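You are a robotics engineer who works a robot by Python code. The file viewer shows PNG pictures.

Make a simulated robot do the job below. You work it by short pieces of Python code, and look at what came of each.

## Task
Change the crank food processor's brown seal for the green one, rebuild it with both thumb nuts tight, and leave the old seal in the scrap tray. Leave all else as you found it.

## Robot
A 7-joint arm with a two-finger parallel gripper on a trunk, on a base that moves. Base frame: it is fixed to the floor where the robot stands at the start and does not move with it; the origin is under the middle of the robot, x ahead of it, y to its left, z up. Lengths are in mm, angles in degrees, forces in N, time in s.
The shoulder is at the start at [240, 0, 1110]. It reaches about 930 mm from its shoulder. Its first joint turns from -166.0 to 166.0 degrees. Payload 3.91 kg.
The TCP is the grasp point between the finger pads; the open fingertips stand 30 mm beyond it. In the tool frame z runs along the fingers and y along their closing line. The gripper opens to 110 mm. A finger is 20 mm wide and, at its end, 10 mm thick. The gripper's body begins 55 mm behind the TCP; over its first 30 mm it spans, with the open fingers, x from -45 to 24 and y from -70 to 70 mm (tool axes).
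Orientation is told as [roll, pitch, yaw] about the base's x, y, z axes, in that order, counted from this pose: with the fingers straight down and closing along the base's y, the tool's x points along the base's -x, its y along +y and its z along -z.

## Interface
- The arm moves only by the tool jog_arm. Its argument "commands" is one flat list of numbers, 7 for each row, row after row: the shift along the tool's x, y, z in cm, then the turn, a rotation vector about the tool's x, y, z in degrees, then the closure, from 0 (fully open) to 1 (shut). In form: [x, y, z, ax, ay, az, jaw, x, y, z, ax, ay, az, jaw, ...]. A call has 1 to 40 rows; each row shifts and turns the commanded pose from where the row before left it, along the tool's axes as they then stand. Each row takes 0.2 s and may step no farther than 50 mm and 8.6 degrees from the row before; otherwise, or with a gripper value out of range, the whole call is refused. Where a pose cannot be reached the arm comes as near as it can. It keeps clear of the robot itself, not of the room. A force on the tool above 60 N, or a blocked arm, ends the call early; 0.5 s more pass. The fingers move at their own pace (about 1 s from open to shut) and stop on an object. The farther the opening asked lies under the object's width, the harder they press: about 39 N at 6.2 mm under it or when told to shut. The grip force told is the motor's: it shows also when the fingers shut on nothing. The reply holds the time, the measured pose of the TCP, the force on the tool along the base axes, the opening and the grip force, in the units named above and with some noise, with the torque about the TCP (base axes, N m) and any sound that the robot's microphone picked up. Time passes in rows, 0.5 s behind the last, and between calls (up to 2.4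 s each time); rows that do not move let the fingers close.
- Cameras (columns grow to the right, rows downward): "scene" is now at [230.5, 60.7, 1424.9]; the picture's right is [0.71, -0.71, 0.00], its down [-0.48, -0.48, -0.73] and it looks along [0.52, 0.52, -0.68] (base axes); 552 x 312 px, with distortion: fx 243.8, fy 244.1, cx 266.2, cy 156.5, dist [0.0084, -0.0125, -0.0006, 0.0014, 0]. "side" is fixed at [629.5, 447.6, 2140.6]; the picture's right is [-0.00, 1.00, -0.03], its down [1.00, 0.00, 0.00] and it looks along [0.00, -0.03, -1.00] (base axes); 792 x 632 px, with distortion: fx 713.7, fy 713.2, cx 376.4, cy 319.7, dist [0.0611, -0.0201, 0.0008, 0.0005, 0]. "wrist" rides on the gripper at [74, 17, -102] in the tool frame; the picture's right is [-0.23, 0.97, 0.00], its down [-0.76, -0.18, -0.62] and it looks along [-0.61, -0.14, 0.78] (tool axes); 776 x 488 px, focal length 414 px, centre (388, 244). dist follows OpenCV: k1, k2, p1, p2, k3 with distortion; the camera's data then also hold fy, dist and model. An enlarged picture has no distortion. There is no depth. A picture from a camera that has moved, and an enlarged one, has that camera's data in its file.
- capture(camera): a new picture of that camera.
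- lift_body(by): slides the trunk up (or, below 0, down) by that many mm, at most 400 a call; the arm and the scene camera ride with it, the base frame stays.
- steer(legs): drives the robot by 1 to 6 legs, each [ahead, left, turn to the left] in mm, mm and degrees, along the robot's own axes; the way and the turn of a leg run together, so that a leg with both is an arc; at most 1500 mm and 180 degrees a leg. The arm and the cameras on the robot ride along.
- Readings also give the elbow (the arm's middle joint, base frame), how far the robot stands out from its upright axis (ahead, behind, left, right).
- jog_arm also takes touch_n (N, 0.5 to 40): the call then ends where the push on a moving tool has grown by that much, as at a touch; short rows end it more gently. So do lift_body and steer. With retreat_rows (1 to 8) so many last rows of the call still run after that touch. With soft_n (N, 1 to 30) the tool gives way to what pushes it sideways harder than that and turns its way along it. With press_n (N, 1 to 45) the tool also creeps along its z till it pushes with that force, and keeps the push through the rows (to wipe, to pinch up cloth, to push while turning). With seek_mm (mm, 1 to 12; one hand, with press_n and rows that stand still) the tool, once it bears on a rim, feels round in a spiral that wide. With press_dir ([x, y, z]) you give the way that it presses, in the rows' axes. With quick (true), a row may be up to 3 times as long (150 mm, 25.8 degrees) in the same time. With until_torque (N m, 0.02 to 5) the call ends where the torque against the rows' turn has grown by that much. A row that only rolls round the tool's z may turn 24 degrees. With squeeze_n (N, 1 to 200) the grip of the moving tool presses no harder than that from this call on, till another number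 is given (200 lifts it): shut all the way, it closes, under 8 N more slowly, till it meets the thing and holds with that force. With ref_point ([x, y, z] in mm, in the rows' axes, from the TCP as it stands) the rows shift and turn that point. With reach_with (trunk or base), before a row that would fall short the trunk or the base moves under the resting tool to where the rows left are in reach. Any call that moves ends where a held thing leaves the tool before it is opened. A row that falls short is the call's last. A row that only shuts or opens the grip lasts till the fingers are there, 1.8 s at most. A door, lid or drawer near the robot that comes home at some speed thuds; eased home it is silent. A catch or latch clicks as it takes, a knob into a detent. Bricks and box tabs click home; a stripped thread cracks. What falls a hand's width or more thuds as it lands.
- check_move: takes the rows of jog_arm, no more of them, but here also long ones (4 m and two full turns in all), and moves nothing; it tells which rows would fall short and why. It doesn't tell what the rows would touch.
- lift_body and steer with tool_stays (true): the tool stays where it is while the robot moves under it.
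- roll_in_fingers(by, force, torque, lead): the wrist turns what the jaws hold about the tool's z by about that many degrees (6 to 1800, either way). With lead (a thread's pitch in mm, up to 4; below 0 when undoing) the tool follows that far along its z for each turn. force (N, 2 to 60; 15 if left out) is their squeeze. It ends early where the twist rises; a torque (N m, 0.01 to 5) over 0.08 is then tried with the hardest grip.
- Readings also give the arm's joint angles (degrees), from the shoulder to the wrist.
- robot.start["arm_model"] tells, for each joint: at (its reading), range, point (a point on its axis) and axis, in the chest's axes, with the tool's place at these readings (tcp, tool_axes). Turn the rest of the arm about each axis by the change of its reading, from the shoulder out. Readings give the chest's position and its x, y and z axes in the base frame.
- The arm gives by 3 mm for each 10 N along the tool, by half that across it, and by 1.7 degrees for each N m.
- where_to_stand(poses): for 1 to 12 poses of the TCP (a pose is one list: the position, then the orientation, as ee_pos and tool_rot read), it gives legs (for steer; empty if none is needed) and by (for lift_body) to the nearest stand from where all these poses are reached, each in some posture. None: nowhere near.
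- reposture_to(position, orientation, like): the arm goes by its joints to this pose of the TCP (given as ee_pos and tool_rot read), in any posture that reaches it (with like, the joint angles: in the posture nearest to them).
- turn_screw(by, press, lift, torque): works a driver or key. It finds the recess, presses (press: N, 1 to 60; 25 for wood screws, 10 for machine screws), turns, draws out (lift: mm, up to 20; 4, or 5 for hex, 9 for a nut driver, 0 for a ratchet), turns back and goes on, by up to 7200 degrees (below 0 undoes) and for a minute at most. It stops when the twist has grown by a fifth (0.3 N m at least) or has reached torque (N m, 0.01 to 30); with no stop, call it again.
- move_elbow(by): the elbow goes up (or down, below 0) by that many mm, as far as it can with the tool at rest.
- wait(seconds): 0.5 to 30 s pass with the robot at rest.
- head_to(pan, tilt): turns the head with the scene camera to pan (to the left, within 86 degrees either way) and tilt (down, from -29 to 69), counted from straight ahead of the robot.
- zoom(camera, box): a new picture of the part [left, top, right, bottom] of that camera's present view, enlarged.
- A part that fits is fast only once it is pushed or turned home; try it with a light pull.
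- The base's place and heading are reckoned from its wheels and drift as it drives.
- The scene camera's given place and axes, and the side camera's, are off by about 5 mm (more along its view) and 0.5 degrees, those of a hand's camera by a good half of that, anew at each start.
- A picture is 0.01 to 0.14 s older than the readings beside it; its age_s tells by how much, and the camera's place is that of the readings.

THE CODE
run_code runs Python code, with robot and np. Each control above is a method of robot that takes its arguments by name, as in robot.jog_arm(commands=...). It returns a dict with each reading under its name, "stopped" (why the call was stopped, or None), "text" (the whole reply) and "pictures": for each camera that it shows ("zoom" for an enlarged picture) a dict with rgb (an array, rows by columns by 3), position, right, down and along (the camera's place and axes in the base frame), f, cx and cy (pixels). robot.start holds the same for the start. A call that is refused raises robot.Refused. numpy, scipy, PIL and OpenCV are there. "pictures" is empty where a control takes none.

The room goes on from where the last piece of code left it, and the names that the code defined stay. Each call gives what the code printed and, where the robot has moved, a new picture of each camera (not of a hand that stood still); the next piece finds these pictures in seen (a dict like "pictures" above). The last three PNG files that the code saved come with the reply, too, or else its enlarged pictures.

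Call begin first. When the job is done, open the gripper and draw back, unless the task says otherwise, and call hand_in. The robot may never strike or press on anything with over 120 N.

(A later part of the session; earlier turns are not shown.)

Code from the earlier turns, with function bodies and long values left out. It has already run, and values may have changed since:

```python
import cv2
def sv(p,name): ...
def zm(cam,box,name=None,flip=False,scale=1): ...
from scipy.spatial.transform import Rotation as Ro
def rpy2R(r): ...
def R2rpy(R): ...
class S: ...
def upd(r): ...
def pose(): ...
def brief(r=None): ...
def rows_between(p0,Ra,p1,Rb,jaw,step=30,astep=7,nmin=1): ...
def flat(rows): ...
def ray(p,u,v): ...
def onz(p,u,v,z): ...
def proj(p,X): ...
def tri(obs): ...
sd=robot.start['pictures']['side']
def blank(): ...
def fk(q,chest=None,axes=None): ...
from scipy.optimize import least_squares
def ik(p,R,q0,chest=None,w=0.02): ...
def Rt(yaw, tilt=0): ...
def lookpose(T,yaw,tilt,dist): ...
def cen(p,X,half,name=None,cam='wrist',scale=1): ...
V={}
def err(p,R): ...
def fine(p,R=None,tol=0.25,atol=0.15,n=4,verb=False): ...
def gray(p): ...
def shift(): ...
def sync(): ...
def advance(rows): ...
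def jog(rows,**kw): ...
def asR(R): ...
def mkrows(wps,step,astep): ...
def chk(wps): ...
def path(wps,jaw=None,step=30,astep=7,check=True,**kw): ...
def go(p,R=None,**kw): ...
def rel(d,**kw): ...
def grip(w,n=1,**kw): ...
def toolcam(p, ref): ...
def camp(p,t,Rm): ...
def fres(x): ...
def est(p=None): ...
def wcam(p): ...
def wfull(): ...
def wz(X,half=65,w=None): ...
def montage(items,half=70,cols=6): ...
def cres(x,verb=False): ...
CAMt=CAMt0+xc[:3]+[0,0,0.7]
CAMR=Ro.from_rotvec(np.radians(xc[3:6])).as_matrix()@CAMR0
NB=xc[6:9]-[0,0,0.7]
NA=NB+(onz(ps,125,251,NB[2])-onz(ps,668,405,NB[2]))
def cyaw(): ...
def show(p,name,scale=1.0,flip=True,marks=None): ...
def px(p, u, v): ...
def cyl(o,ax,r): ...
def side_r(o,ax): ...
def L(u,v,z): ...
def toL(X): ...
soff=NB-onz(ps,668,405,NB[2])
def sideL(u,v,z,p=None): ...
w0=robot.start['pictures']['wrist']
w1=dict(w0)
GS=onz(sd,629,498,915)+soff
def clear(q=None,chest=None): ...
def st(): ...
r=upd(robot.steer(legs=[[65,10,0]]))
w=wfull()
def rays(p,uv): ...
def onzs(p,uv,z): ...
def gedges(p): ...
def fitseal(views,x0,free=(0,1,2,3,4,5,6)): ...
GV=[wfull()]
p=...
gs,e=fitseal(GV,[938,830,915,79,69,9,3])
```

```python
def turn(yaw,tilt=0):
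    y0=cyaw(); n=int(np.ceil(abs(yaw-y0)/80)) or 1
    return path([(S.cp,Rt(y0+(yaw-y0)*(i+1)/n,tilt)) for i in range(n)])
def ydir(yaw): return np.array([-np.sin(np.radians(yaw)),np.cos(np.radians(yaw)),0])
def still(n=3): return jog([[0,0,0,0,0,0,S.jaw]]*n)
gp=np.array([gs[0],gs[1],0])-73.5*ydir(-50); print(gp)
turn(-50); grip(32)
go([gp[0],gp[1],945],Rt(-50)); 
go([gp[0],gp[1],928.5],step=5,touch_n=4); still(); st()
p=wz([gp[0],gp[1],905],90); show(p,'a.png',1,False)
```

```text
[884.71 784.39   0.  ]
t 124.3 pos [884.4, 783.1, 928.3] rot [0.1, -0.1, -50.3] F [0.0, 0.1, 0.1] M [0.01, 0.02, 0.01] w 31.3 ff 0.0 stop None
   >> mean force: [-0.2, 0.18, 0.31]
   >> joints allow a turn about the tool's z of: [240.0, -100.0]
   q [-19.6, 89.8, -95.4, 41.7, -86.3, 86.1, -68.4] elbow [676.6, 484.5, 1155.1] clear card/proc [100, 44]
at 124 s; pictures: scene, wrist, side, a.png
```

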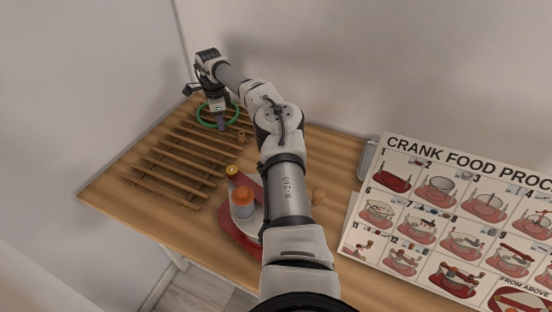

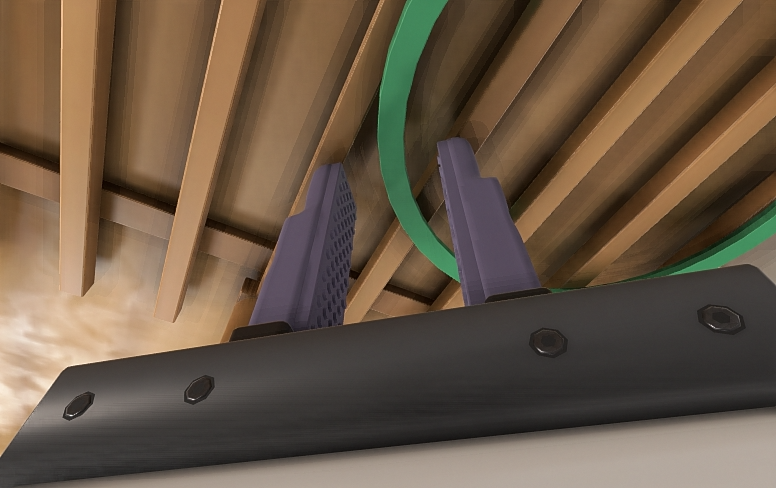

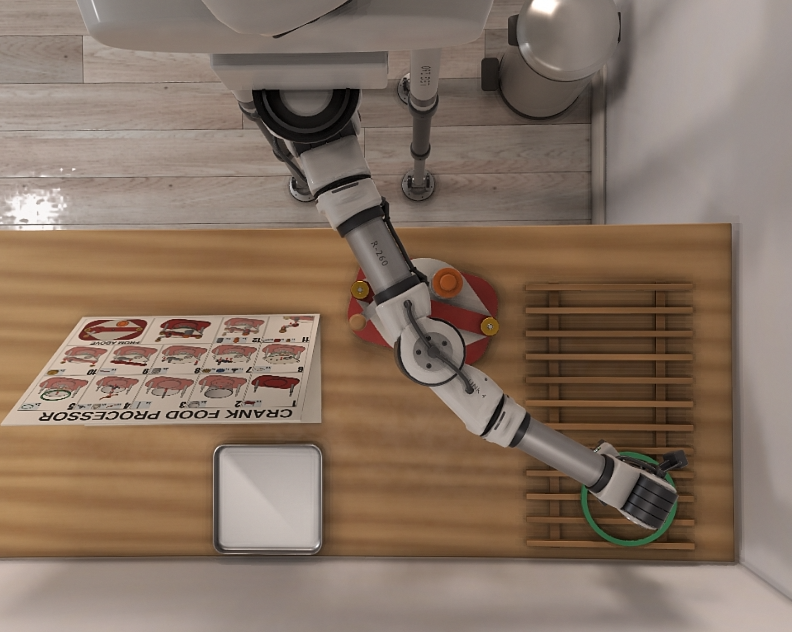

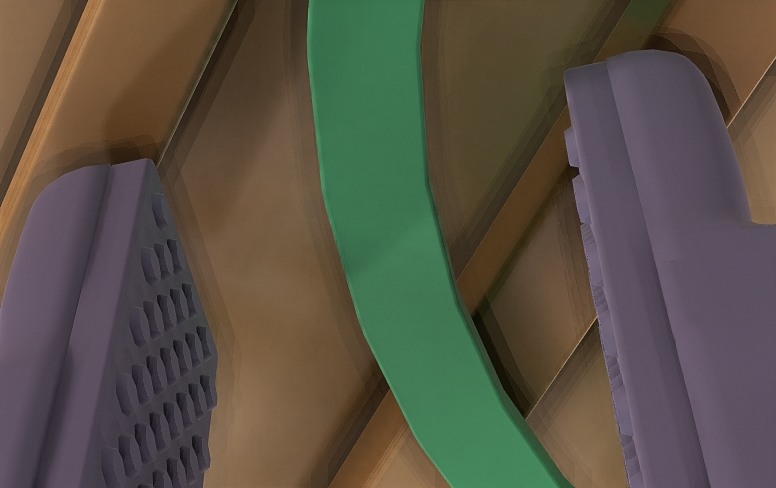

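```python
grip(0,1,squeeze_n=15); still(); brief()
rel([0,0,30],step=8); still(); st()
w=wfull(); print(fitseal([w],[gs[0],gs[1],gs[2]+30,77.7,69.3,9,2.6],free=(0,1,2)))
sc_=robot.capture(camera='scene')['pictures']['scene']; cen(sc_,[gs[0],gs[1],925],45,'a.png',cam='scene',scale=1.5);
```

```text
t 126.8 pos [884.5, 783.0, 928.4] rot [0.1, -0.1, -50.3] F [-0.3, -0.1, -0.3] M [-0.01, 0.05, 0.0] w 8.5 ff 25.0 stop None
   >> mean force: [0.04, 0.2, -0.02]
   >> joints allow a turn about the tool's z of: [240.0, -100.0]
t 128.7 pos [883.1, 782.9, 958.4] rot [0.1, -0.1, -50.3] F [0.7, -0.1, 0.8] M [-0.04, 0.02, 0.03] w 8.5 ff 25.2 stop None
   >> mean force: [-0.2, -0.22, -0.31]
   >> joints allow a turn about the tool's z of: [240.0, -100.0]
   q [-19.3, 92.1, -94.5, 42.3, -85.4, 88.4, -68.1] elbow [679.2, 482.1, 1169.6] clear card/proc [103, 54]
(array([940.72, 828.95, 933.56,  77.7 ,  69.3 ,   9.  ,   2.6 ]), np.float64(0.32328322437427204))
at 129 s; pictures: scene, wrist, side, a.png
```

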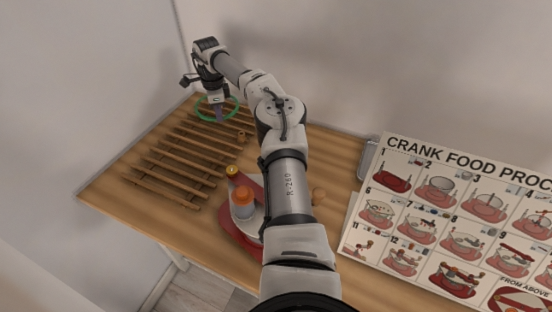

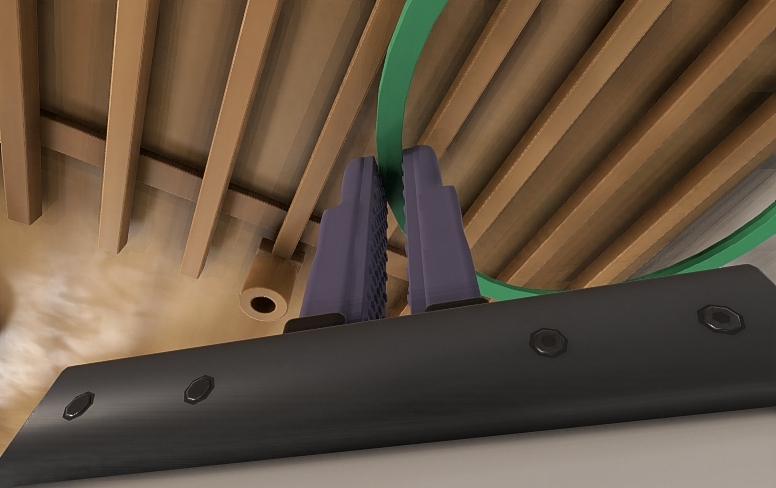

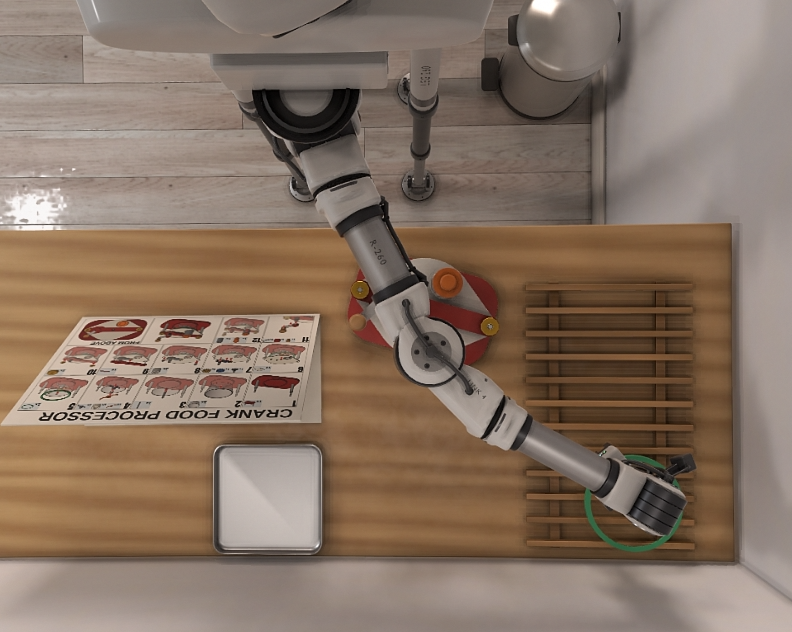

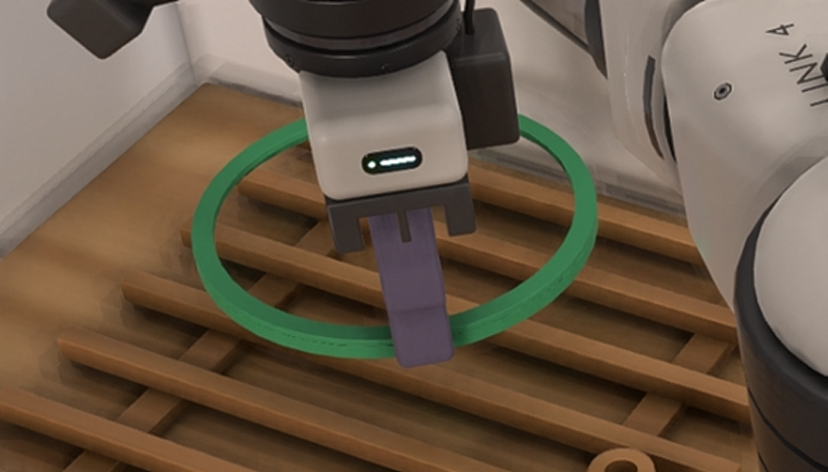

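```python
rel([-116,-21,0],step=15); st()
rel([0,0,-22],step=8); r=rel([0,0,-9.5],step=2,touch_n=3); still(); brief()
grip(30); still(2); rel([0,0,25],step=8); go([760,740,1120]); st()
r=upd(robot.steer(legs=[[-65,0,0]])); sync(); print(r['robot x, y, heading'],r['chest position']); st()
```

```text
t 130.8 pos [768.5, 762.0, 960.0] rot [0.2, -0.1, -50.3] F [-0.1, -0.9, 0.7] M [-0.04, 0.03, -0.01] w 8.5 ff 25.3 stop None
   >> joints allow a turn about the tool's z of: [220.0, -120.0]
   q [-6.3, 94.1, -94.3, 79.8, -85.5, 86.4, -43.7] elbow [706.9, 406.8, 1184.0] clear card/proc [45, 55]
STOPPED: stopped in row 5: the force on the tool changed by as much as was asked; the commanded pose now lies on the row's line, as far along as the tool got 
t 134.3 pos [768.2, 763.3, 927.7] rot [0.1, -0.1, -50.3] F [-0.4, -0.7, -0.1] M [0.01, -0.01, 0.03] w 8.5 ff 24.9 stop None
   >> mean force: [-0.3, -0.11, -0.18]
   >> joints allow a turn about the tool's z of: [230.0, -120.0]
t 138.4 pos [760.4, 738.4, 1122.6] rot [0.1, -0.1, -50.3] F [0.1, 0.1, -0.9] M [0.01, 0.0, -0.02] w 30.2 ff 0.0 stop None
   >> joints allow a turn about the tool's z of: [220.0, -120.0]
   q [-3.5, 106.3, -84.0, 79.4, -75.1, 98.6, -44.6] elbow [697.5, 387.1, 1263.0] clear card/proc [89, 112]
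[51.5, 327.7, 0.5] [189.2, 330.3, 1159.3]
t 139.7 pos [695.5, 738.0, 1121.8] rot [0.1, -0.1, -50.3] F [-0.8, 0.0, -0.8] M [-0.03, 0.0, -0.01] w 30.2 ff 0.0 stop None
   q [-3.6, 106.4, -84.0, 79.3, -75.1, 98.6, -44.7] elbow [628.9, 390.1, 1264.7] clear card/proc [136, 119]
at 140 s; pictures: scene, wrist, side
```

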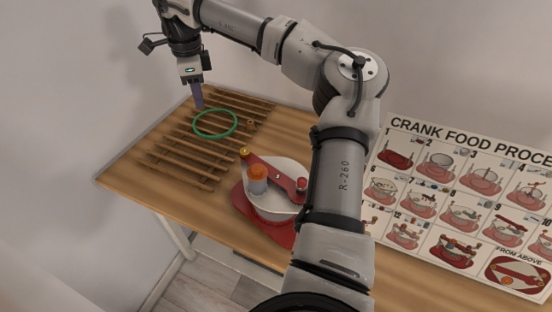

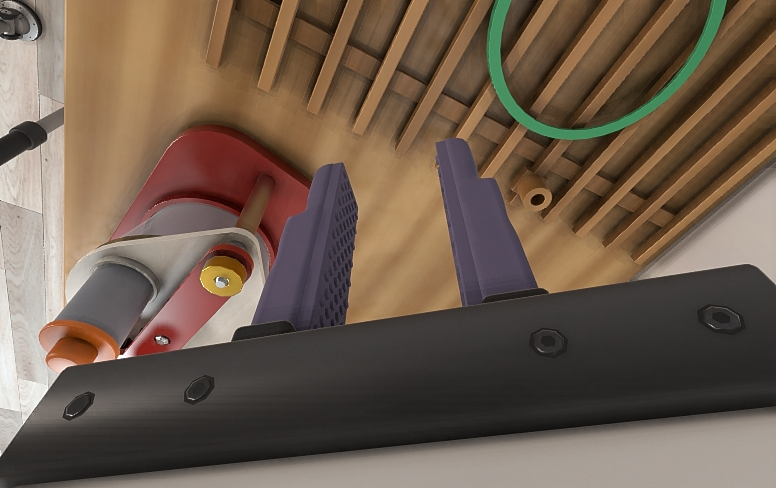

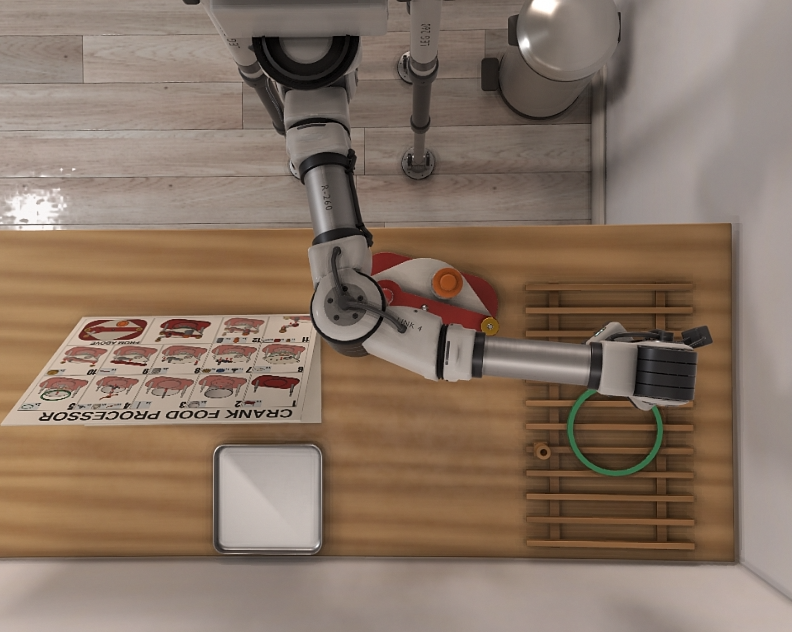

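```python
S.n=1
def sync(): S.cp,S.cR=pose(); S.n=1
def jog(rows,learn=True,**kw):
    r=None
    for i in range(0,len(rows),40):
        ch=rows[i:i+40]; r=upd(robot.jog_arm(commands=flat(ch),**kw)); advance(ch); S.jaw=ch[-1][6]
        bad=('out of reach' in r['text'])
        if r['stopped'] or bad:
            print('STOPPED:',(r['stopped'] or '')[:70],'(out of reach)' if bad else ''); sync(); S.ok=False; return r
        if any(k in kw for k in('press_n','soft_n','seek_mm')): sync()
        elif learn and np.linalg.norm(r['ft_force'])<3.5 and np.abs(np.array(ch)[:,:6]).sum()>0.4:
            a,b=pose(); S.n=min(S.n+1,10); S.cp=S.cp+(a-S.cp)/S.n
            S.cR=Ro.from_rotvec(Ro.from_matrix(b@S.cR.T).as_rotvec()/S.n).as_matrix()@S.cR
    S.ok=True
    return r
def ortho(p,X,half=20,res=0.1,ex=(0,1,0),ey=(1,0,0)):
    # top-down like the side camera: right=+y, down=+x
    n=int(round(2*half/res))+1; g=(np.arange(n)-(n-1)/2)*res; a,b=np.meshgrid(g,g)
    P=np.array(X,float)+a.reshape(-1,1)*np.array(ex)+b.reshape(-1,1)*np.array(ey); uv=proj(p,P).astype(np.float32).reshape(n,n,2)
    return cv2.remap(p['rgb'],uv[...,0],uv[...,1],cv2.INTER_LINEAR)
from scipy.signal import fftconvolve
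def ringfind(p,X,rs,search=5,res=0.1,sig=1.2):
    rs=np.atleast_1d(rs); half=search+rs.max()+1; im=ortho(p,X,half,res).astype(np.float32); im=cv2.GaussianBlur(im,(0,0),sig)
    gx=cv2.Sobel(im,cv2.CV_32F,1,0)/8; gy=cv2.Sobel(im,cv2.CV_32F,0,1)/8
    A,B,Cc=(gx*gx).sum(2),(gx*gy).sum(2),(gy*gy).sum(2); m=A+Cc+1.5
    c2,s2=(A-Cc)/m,2*B/m; best=None; n=im.shape[0]; k=int(rs.max()/res)+5; a,b=np.meshgrid(np.arange(-k,k+1),np.arange(-k,k+1)); th=np.arctan2(b,a); rho=np.hypot(a,b)
    wgt=np.sqrt(np.minimum(np.sqrt(A+Cc),12)/12)
    for r in rs:
        K=np.exp(-((rho-r/res)/1.2)**2); K/=K.sum()
        sc=fftconvolve(c2*wgt,K*np.cos(2*th),'same')+fftconvolve(s2*wgt,K*np.sin(2*th),'same')
        s=int(search/res); c=n//2; sub=sc[c-s:c+s+1,c-s:c+s+1]; i,j=np.unravel_index(sub.argmax(),sub.shape)
        if best is None or sub[i,j]>best[2]: best=(np.array(X,float)+[(i-s)*res,(j-s)*res,0],float(r),float(sub[i,j]))
    return best
def tile(p,X,half=18,res=0.12,circ=()):
    im=ortho(p,X,half,res); n=im.shape[0]
    for Y,r in circ: cv2.circle(im,(int(round((n//2+(Y[1]-X[1])/res)*16)),int(round((n//2+(Y[0]-X[0])/res)*16))),int(r/res*16),(0,255,0),1,cv2.LINE_AA,4)
    return im
def tri3(items): return tri([(p,*proj(p,X)) for p,X in items])
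grip(110)
res={'A':[],'B':[]};TT=[]
for nm,N,yaws in (('B',NB,(-50,-140,-220,30)),('A',NA,(-10,-90,-170))):
    for yaw in yaws:
        go([S.cp[0],S.cp[1],1125]); turn(yaw); go([N[0],N[1],1120]); still(2)
        p=wz(N); f=ringfind(p,N,np.arange(2.6,3.1,.1),6); res[nm].append((p,f[0])); print(nm,yaw,f,clear(),S.last['joint angles'][3]); TT.append(tile(p,N,14,.14,[f[:2]]))
for nm in res: print(nm,tri3(res[nm]))
sv(np.hstack(TT),'a.png')
```

```text
B -50 (array([ 648.5 ,  584.39, 1029.79]), 2.9000000000000004, 0.9794918008520074) [140, 151] 110.1
B -140 (array([ 648.6 ,  584.89, 1029.79]), 2.9000000000000004, 0.786495795133743) [165, 151] 110.0
B -220 (array([ 648.  ,  584.79, 1029.79]), 2.9000000000000004, 0.8272847228867298) [167, 150] 110.2
B 30 (array([ 648.1 ,  584.69, 1029.79]), 2.9000000000000004, 0.9847134124435702) [133, 150] 110.0
A -10 (array([ 592.12,  383.24, 1029.79]), 2.9000000000000004, 0.9393228019943874) [184, 135] 133.8
A -90 (array([ 591.02,  382.14, 1029.79]), 2.9000000000000004, 0.7731189087541749) [183, 133] 133.7
A -170 (array([ 590.52,  383.34, 1029.79]), 2.9000000000000004, 0.8003066182479655) [183, 134] 133.4
A (array([ 591.31,  383.32, 1032.2 ]), [0.25, 0.27, 0.14])
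B (array([ 648.29,  584.69, 1029.84]), [0.33, 0.36, 0.28, 0.2])
at 176 s; pictures: scene, wrist, side, a.png
```

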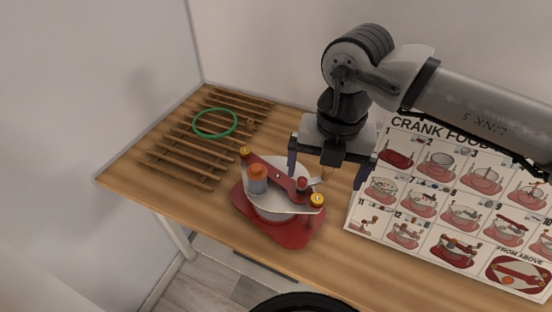

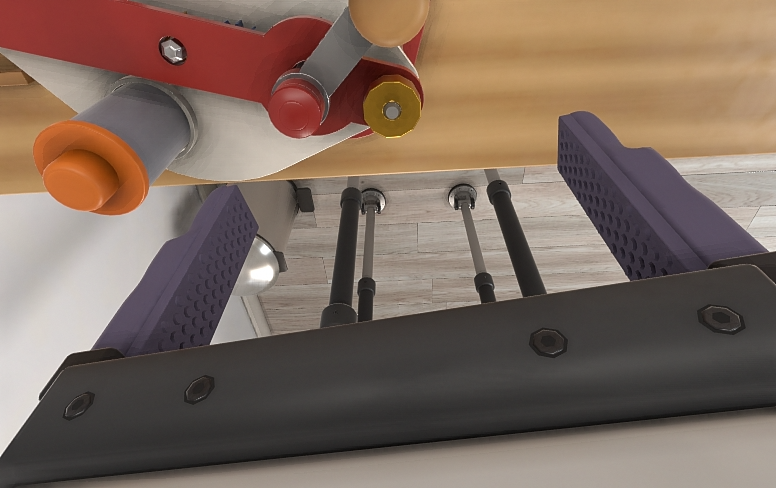

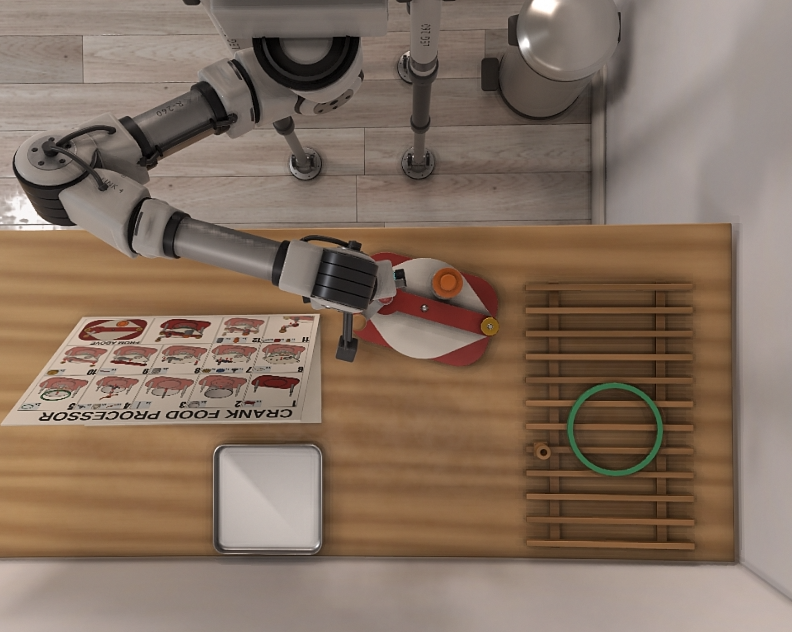

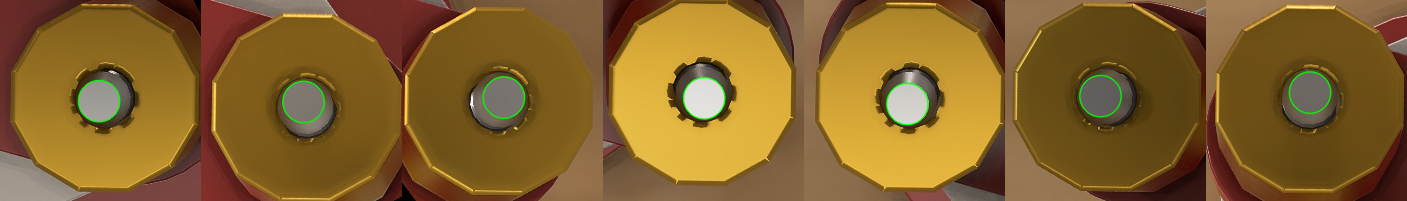

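```python
NB=np.array([648.3,584.7,1030.]);NA=np.array([591.3,383.1,1030.]);C=(NA+NB)/2
U=(NB-NA);U/=np.linalg.norm(U); Vv=np.array([-U[1],U[0],0]); UY=np.degrees(np.arctan2(U[1],U[0]))
D=L(-63,0,1041); TT=[];o=[];o2=[]
for yaw in (-170,-226,-46):
    turn(yaw); go([D[0],D[1],1120]); still(2); w=wfull()
    p=wz(D,65,w); f=ringfind(p,[D[0],D[1],1040.5],np.arange(11.8,12.8,.1),4); f2=ringfind(p,[D[0],D[1],1051.5],np.arange(10.4,11.3,.1),4); print(yaw,f,f2); o.append((p,f[0])); o2.append((p,f2[0]))
    TT+= [tile(p,[D[0],D[1],1040.5],18,.14,[f[:2]]),tile(p,[D[0],D[1],1051.5],18,.14,[f2[:2]])]
print(tri3(o),tri3(o2),D)
sv(np.hstack(TT),'a.png')
```

```text
-170 (array([ 600.26,  422.18, 1040.5 ]), 12.299999999999999, 0.6413457687565917) (array([ 599.66,  422.18, 1051.5 ]), 10.6, 0.7696044713019509)
-226 (array([ 599.46,  426.98, 1040.5 ]), 12.1, 0.6320793776586792) (array([ 601.66,  423.28, 1051.5 ]), 10.899999999999999, 0.7100408426048566)
-46 (array([ 602.66,  421.98, 1040.5 ]), 12.299999999999999, 0.6265181706738401) (array([ 602.46,  422.28, 1051.5 ]), 10.899999999999999, 0.7719148290708602)
(array([ 601.65,  423.56, 1046.32]), [1.73, 1.37, 0.47]) (array([ 601.69,  422.57, 1053.99]), [0.94, 0.57, 0.64]) [ 602.66  423.28 1041.  ]
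at 187 s; pictures: scene, wrist, side, a.png
```

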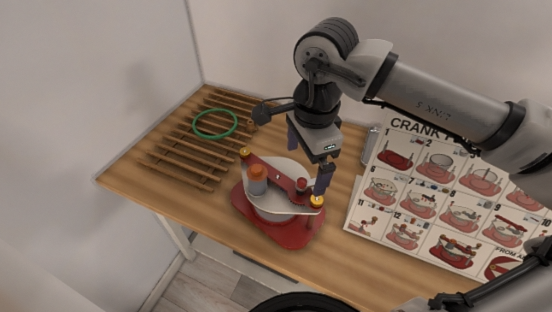

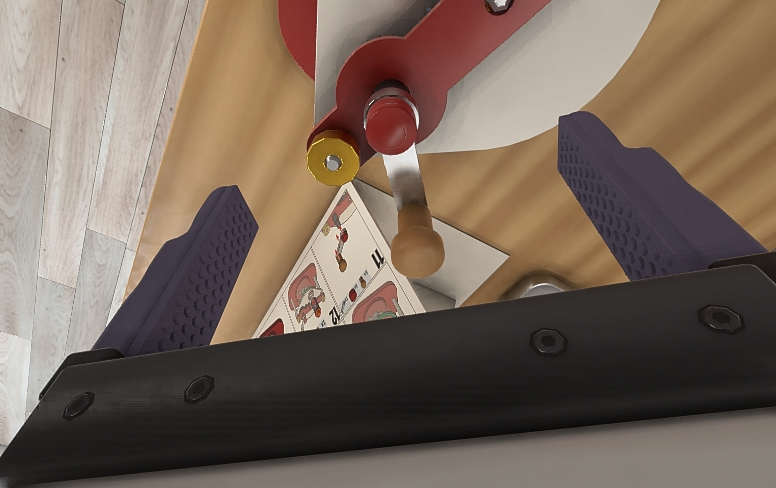

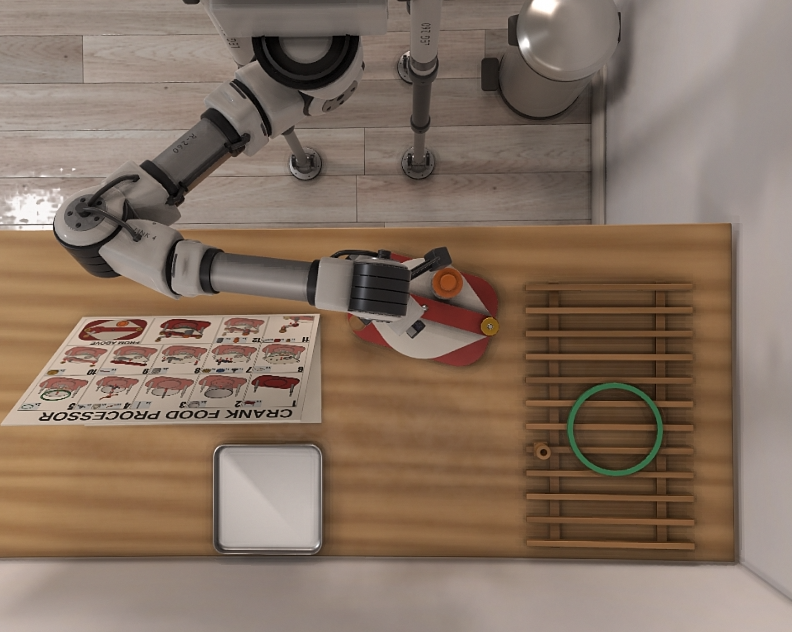

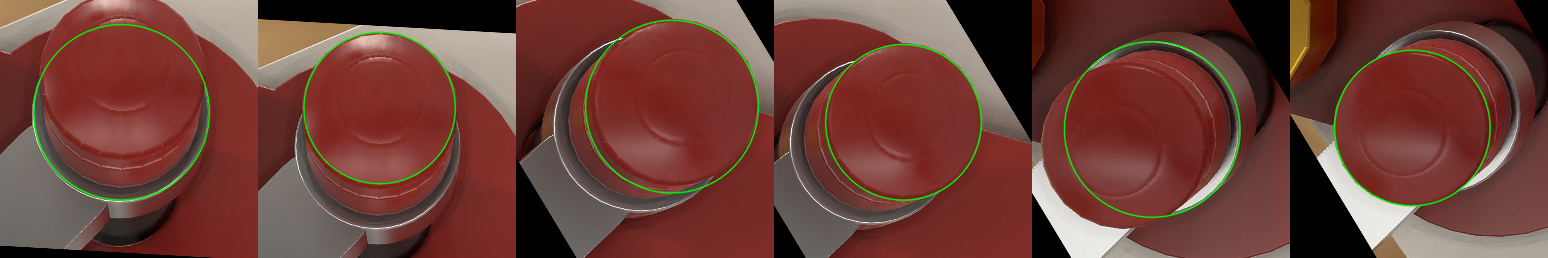

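```python
def tframe(p):  # the picture in the tool frame
    return camp(p,CAMt,CAMR)
def wshot(name='a.png',half=80,X=(0,0,22),scale=1,marks=()):
    w=tframe(robot.capture(camera='wrist')['pictures']['wrist']); raw=cen(w,np.array(X,float),half); p=wcam(raw); q=dict(p); im=p['rgb'].copy()
    for M in marks:
        u,v=proj(p,M); cv2.drawMarker(im,(int(round(u)),int(round(v))),(0,255,0),cv2.MARKER_CROSS,14,1)
    q['rgb']=im
    if name: show(q,name,scale); p['_s'],p['_f']=scale,True
    return p
def sshot(X,half=40,name='b.png',scale=1.5):
    c=robot.capture(camera='scene')['pictures']['scene']; p=cen(c,np.array(X,float),half,cam='scene'); 
    if name: show(p,name,scale,False)
    return p
def mf(): 
    import re
    m=re.search(r'mean force: \[(.*?)\]',S.last['text']); return np.array([float(x) for x in m.group(1).split(',')]) if m else np.array(S.last['ft_force'])
CAP=np.array([601.7,422.6,1074.])
grip(38); go(CAP+[0,0,18]); go(CAP,step=4,touch_n=3); still(); brief()
wshot(); sshot(CAP-[0,0,30],30)
```

```text
t 193.7 pos [602.0, 421.8, 1074.8] rot [0.0, 0.0, -46.0] F [-0.2, 0.0, 0.3] M [0.0, -0.03, 0.01] w 37.8 ff 0.0 stop None
   >> mean force: [-0.06, 0.22, 0.4]
   >> joints allow a turn about the tool's z of: [230.0, -120.0]
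at 194 s; pictures: scene, wrist, side, a.png, b.png
```

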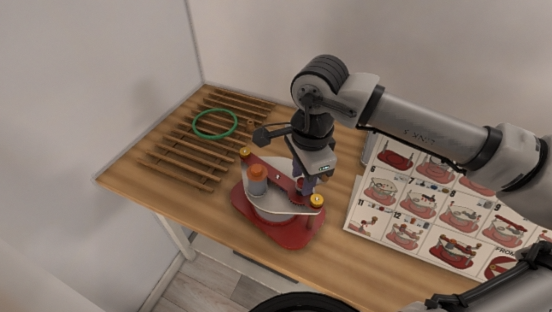

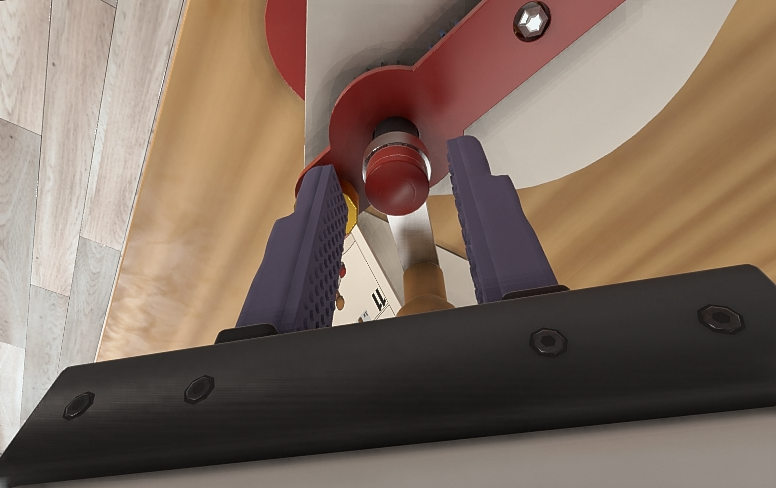

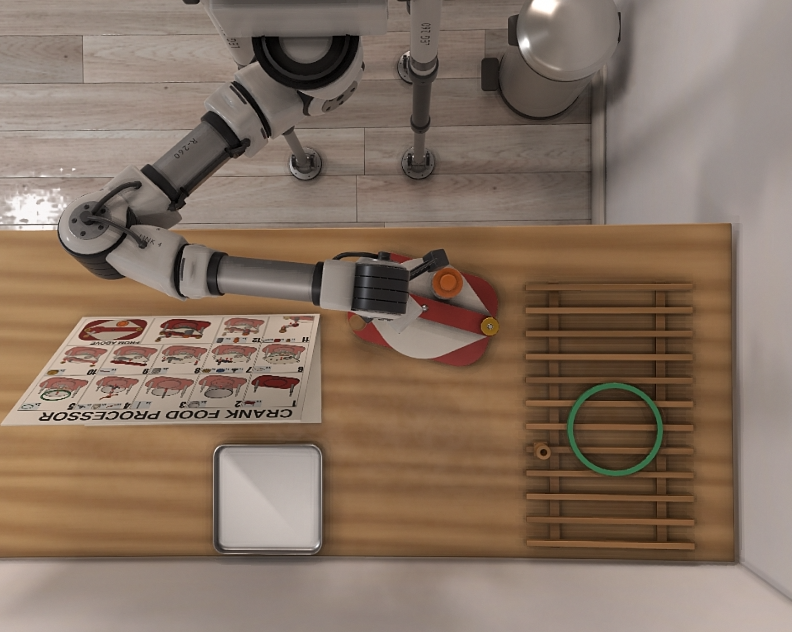

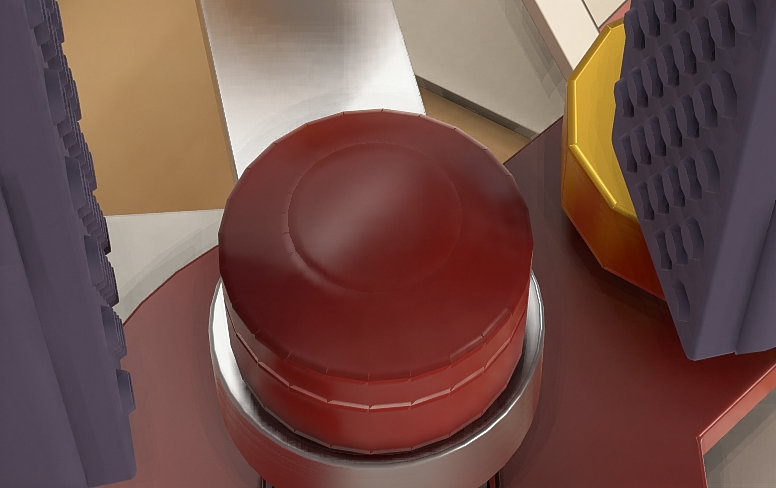

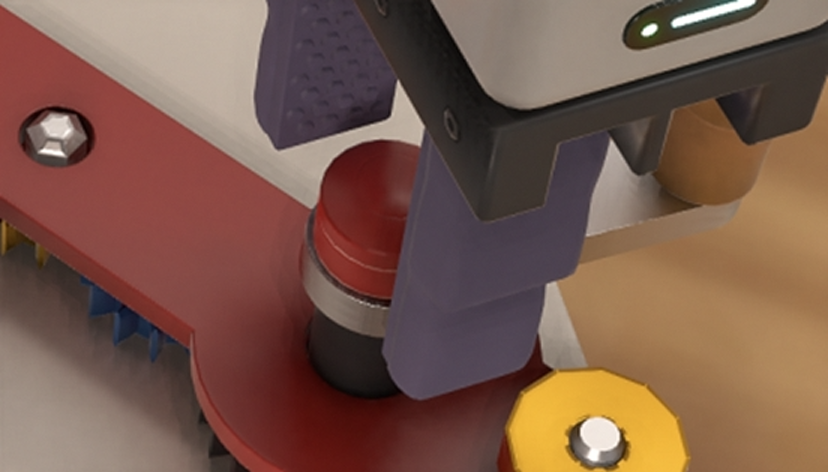

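```python
grip(0,1,squeeze_n=30); still(); brief()
for i in range(12):
    r=jog([[0,0,-0.15,0,0,0,1]]+[[0,0,0,0,0,0,1]]*2,learn=False); f=mf(); print(i,r['ee_pos'],f,r['grip_width'],[l for l in r['text'].split('\n') if 'sound' in l or 'hear' in l])
    if abs(f[2])>22 or r['stopped']: break
wshot(half=100); sshot(CAP-[0,0,25],30)
```

```text
t 195.7 pos [602.2, 421.8, 1074.8] rot [0.0, 0.0, -46.0] F [-0.3, -0.2, 0.3] M [0.0, 0.0, -0.03] w 21.2 ff 26.1 stop None
   >> mean force: [0.32, 0.13, -0.38]
   >> joints allow a turn about the tool's z of: [230.0, -120.0]
0 [600.7, 422.8, 1074.3] [ 0.    0.17 -1.07] 21.2 []
1 [601.1, 423.0, 1076.5] [ 0.33 -0.15 -0.75] 21.2 []
2 [601.4, 422.6, 1077.5] [-0.28  0.08 -1.89] 21.2 []
3 [601.5, 422.8, 1077.6] [-0.54  0.92 -5.78] 21.2 []
4 [602.3, 422.3, 1081.6] [-0.02  0.09  0.25] 21.2 ['heard: pop']
5 [602.0, 422.2, 1083.4] [-0.24 -0.21 -0.21] 21.2 []
6 [602.2, 421.8, 1083.5] [-0.22  0.26 -0.04] 21.2 []
7 [601.3, 421.3, 1086.2] [-0.16 -0.42 -0.41] 21.2 []
8 [602.5, 421.9, 1087.3] [0.04 0.16 0.22] 21.2 []
9 [601.5, 421.7, 1088.5] [ 0.15 -0.28 -0.09] 21.2 []
10 [601.5, 422.2, 1090.7] [ 0.16 -0.09 -0.36] 21.2 []
11 [602.0, 421.4, 1091.5] [-0.32  0.49 -0.14] 21.2 []
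at 204 s; pictures: scene, wrist, side, a.png, b.png
```

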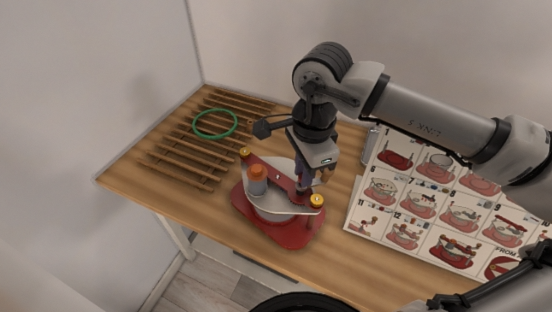

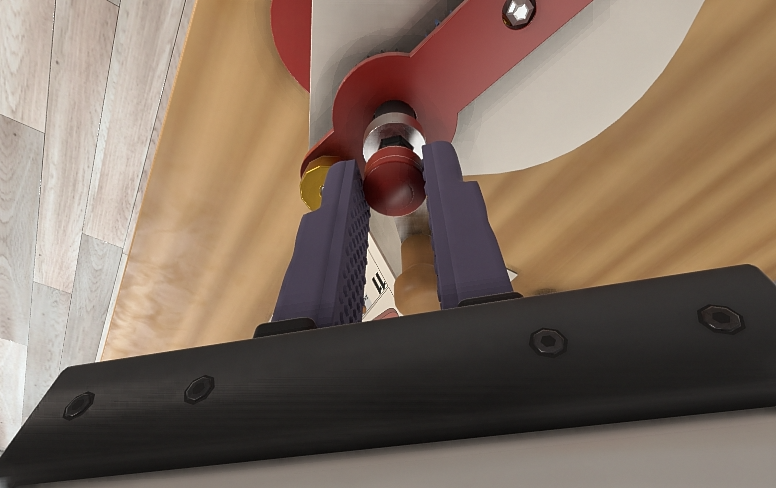

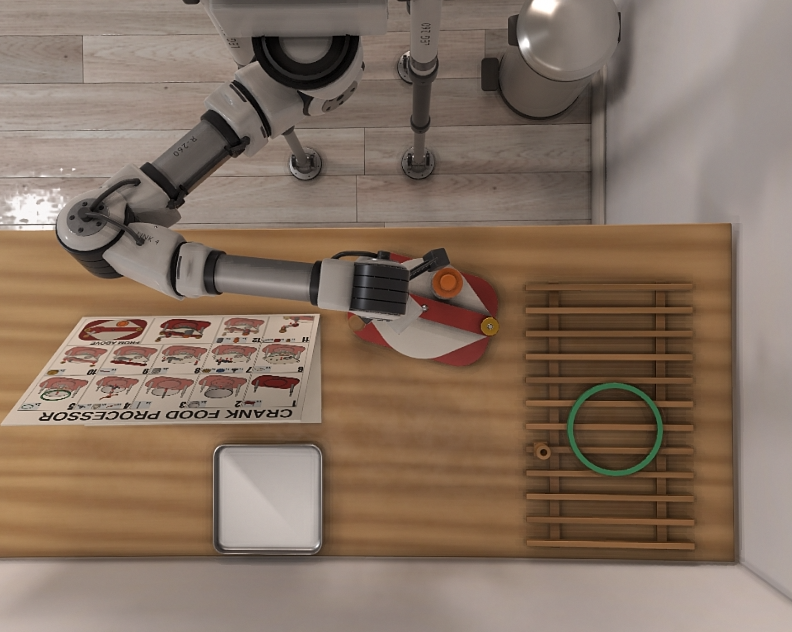

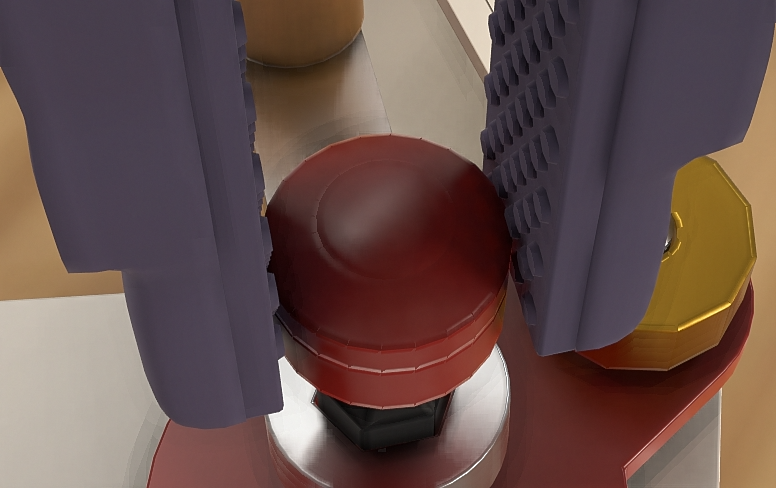

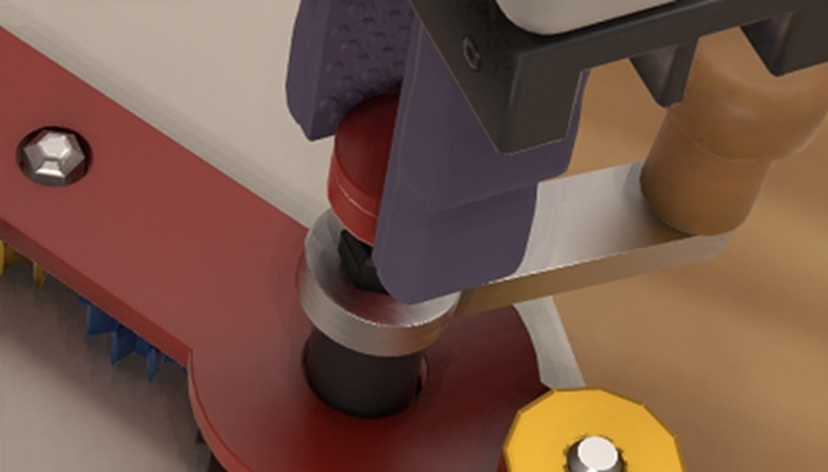

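```python
PARK={}
def setdown(name,xy,zexp,openw,yaw=None,zsafe=1115,margin=8,tn=3):
    go([S.cp[0],S.cp[1],max(S.cp[2],zsafe)],step=15)
    go([xy[0],xy[1],S.cp[2]],None if yaw is None else Rt(yaw),step=25)
    go([xy[0],xy[1],zexp+40],step=25); go([xy[0],xy[1],zexp+margin],step=10); c=clear()
    pre=(S.cp.copy(),S.cR.copy(),S.n)
    go([xy[0],xy[1],zexp-margin],step=2,touch_n=tn,learn=False)
    if S.ok: raise RuntimeError('no touch')
    S.cp[:2]=pre[0][:2]; S.cR=pre[1]; S.n=3
    still(); print('down',S.last['ee_pos'],mf(),'clear',c)
    held=wshot(None); grip(openw); still(2); after=wshot(None)
    PARK[name]=dict(p=S.cp.copy(),R=S.cR.copy(),w=openw,held=held,after=after)
    rel([0,0,12],step=4); rel([0,0,30],step=15)
    return held,after
def pair(a,b,name='a.png'): sv(np.hstack([a['rgb'][::-1,::-1],b['rgb'][::-1,::-1]]),name)
a,b=setdown('cap',(565,280),910,36,margin=12); pair(a,b); st()
```

```text
STOPPED: stopped in row 7: the force on the tool changed by as much as was aske 
down [565.9, 280.8, 912.0] [ 0.17 -0.23 -0.15] clear [91, 55]
t 214.9 pos [564.2, 281.4, 956.3] rot [0.0, -0.1, -45.8] F [0.2, 0.4, 0.4] M [0.04, 0.0, 0.02] w 36.1 ff 0.0 stop None
   >> joints allow a turn about the tool's z of: [240.0, -100.0]
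   q [83.2, 94.9, -91.1, 145.8, -88.2, 85.3, -71.5] elbow [369.0, -20.2, 1187.0] clear card/proc [108, 66]
at 215 s; pictures: scene, wrist, side, a.png
```

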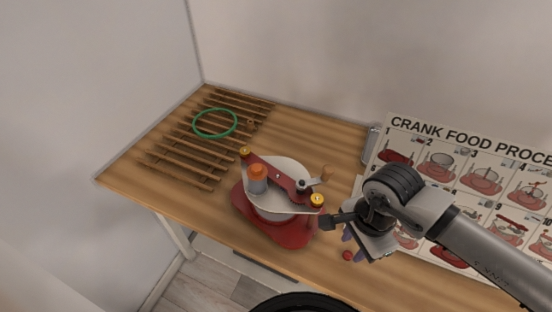

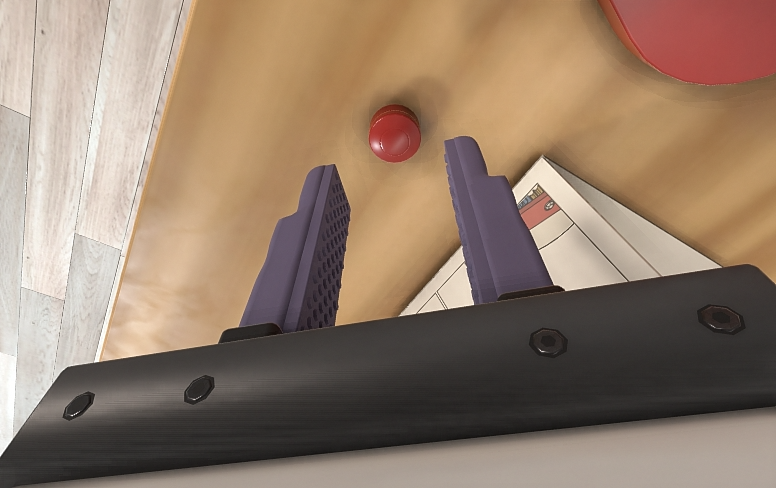

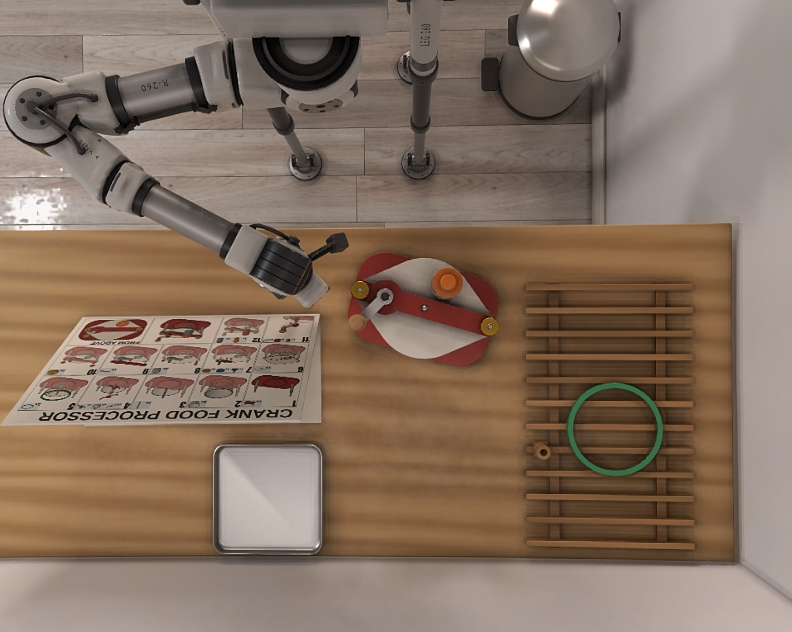

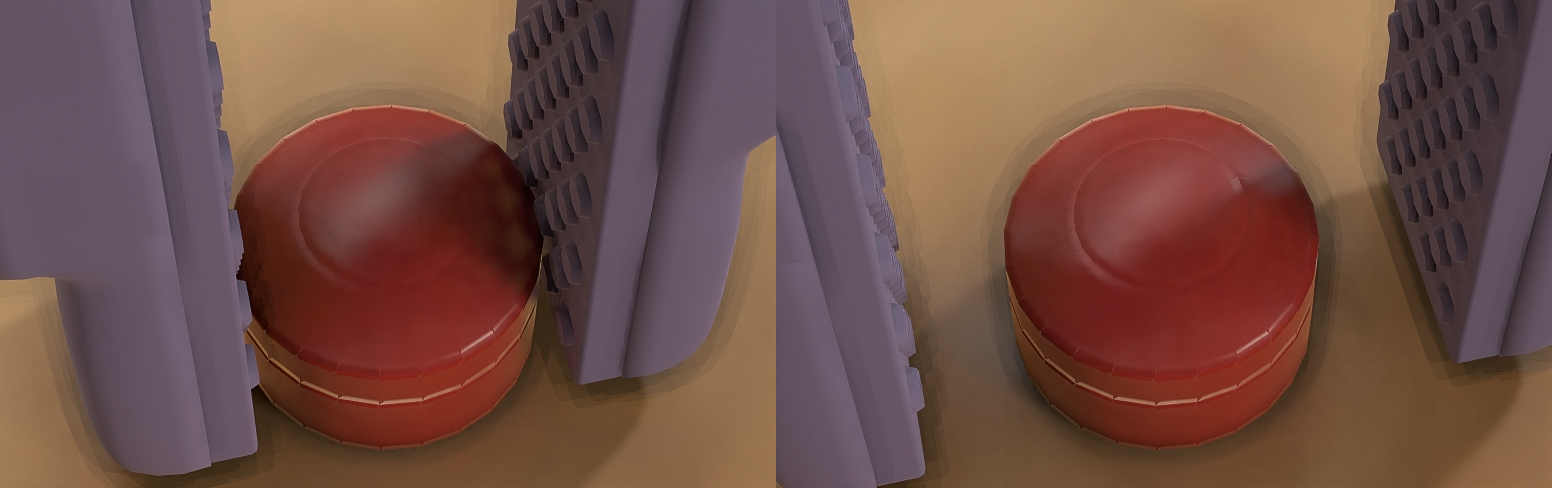

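```python
go([S.cp[0],S.cp[1],1120]); go([612,412,1115],Rt(-46)); still(2); w=wfull()
p=wz([615,408,1041],110,w); V['crank']=p
def grid(p,X,half,res,step=10,lab=True):
    im=ortho(p,X,half,res).copy(); n=im.shape[0]
    for k in range(int(np.ceil((X[1]-half)/step)),int((X[1]+half)/step)+1):
        u=int(round((n-1)/2+(k*step-X[1])/res)); 
        for j in range(int(np.ceil((X[0]-half)/step)),int((X[0]+half)/step)+1):
            v=int(round((n-1)/2+(j*step-X[0])/res)); cv2.drawMarker(im,(u,v),(0,255,255),cv2.MARKER_CROSS,5,1)
            if lab and k==int(np.ceil((X[1]-half)/step)): cv2.putText(im,str(j*step),(0,v-3),0,.35,(0,255,255),1)
        if lab: cv2.putText(im,str(k*step),(u-10,10),0,.35,(0,255,255),1)
    return im
def gxy(X,half,res,u,v): n=int(round(2*half/res))+1; return np.array([X[0]+(v-(n-1)/2)*res,X[1]+(u-(n-1)/2)*res,X[2]])
print(ringfind(p,[601.7,422.6,1041.5],np.arange(11.8,12.8,.1),4))
sv(grid(p,[615,408,1041.5],35,0.1),'a.png')
```

```text
(array([ 602.2,  422.8, 1041.5]), 12.0, 0.7447719749909609)
at 219 s; pictures: scene, wrist, side, a.png
```

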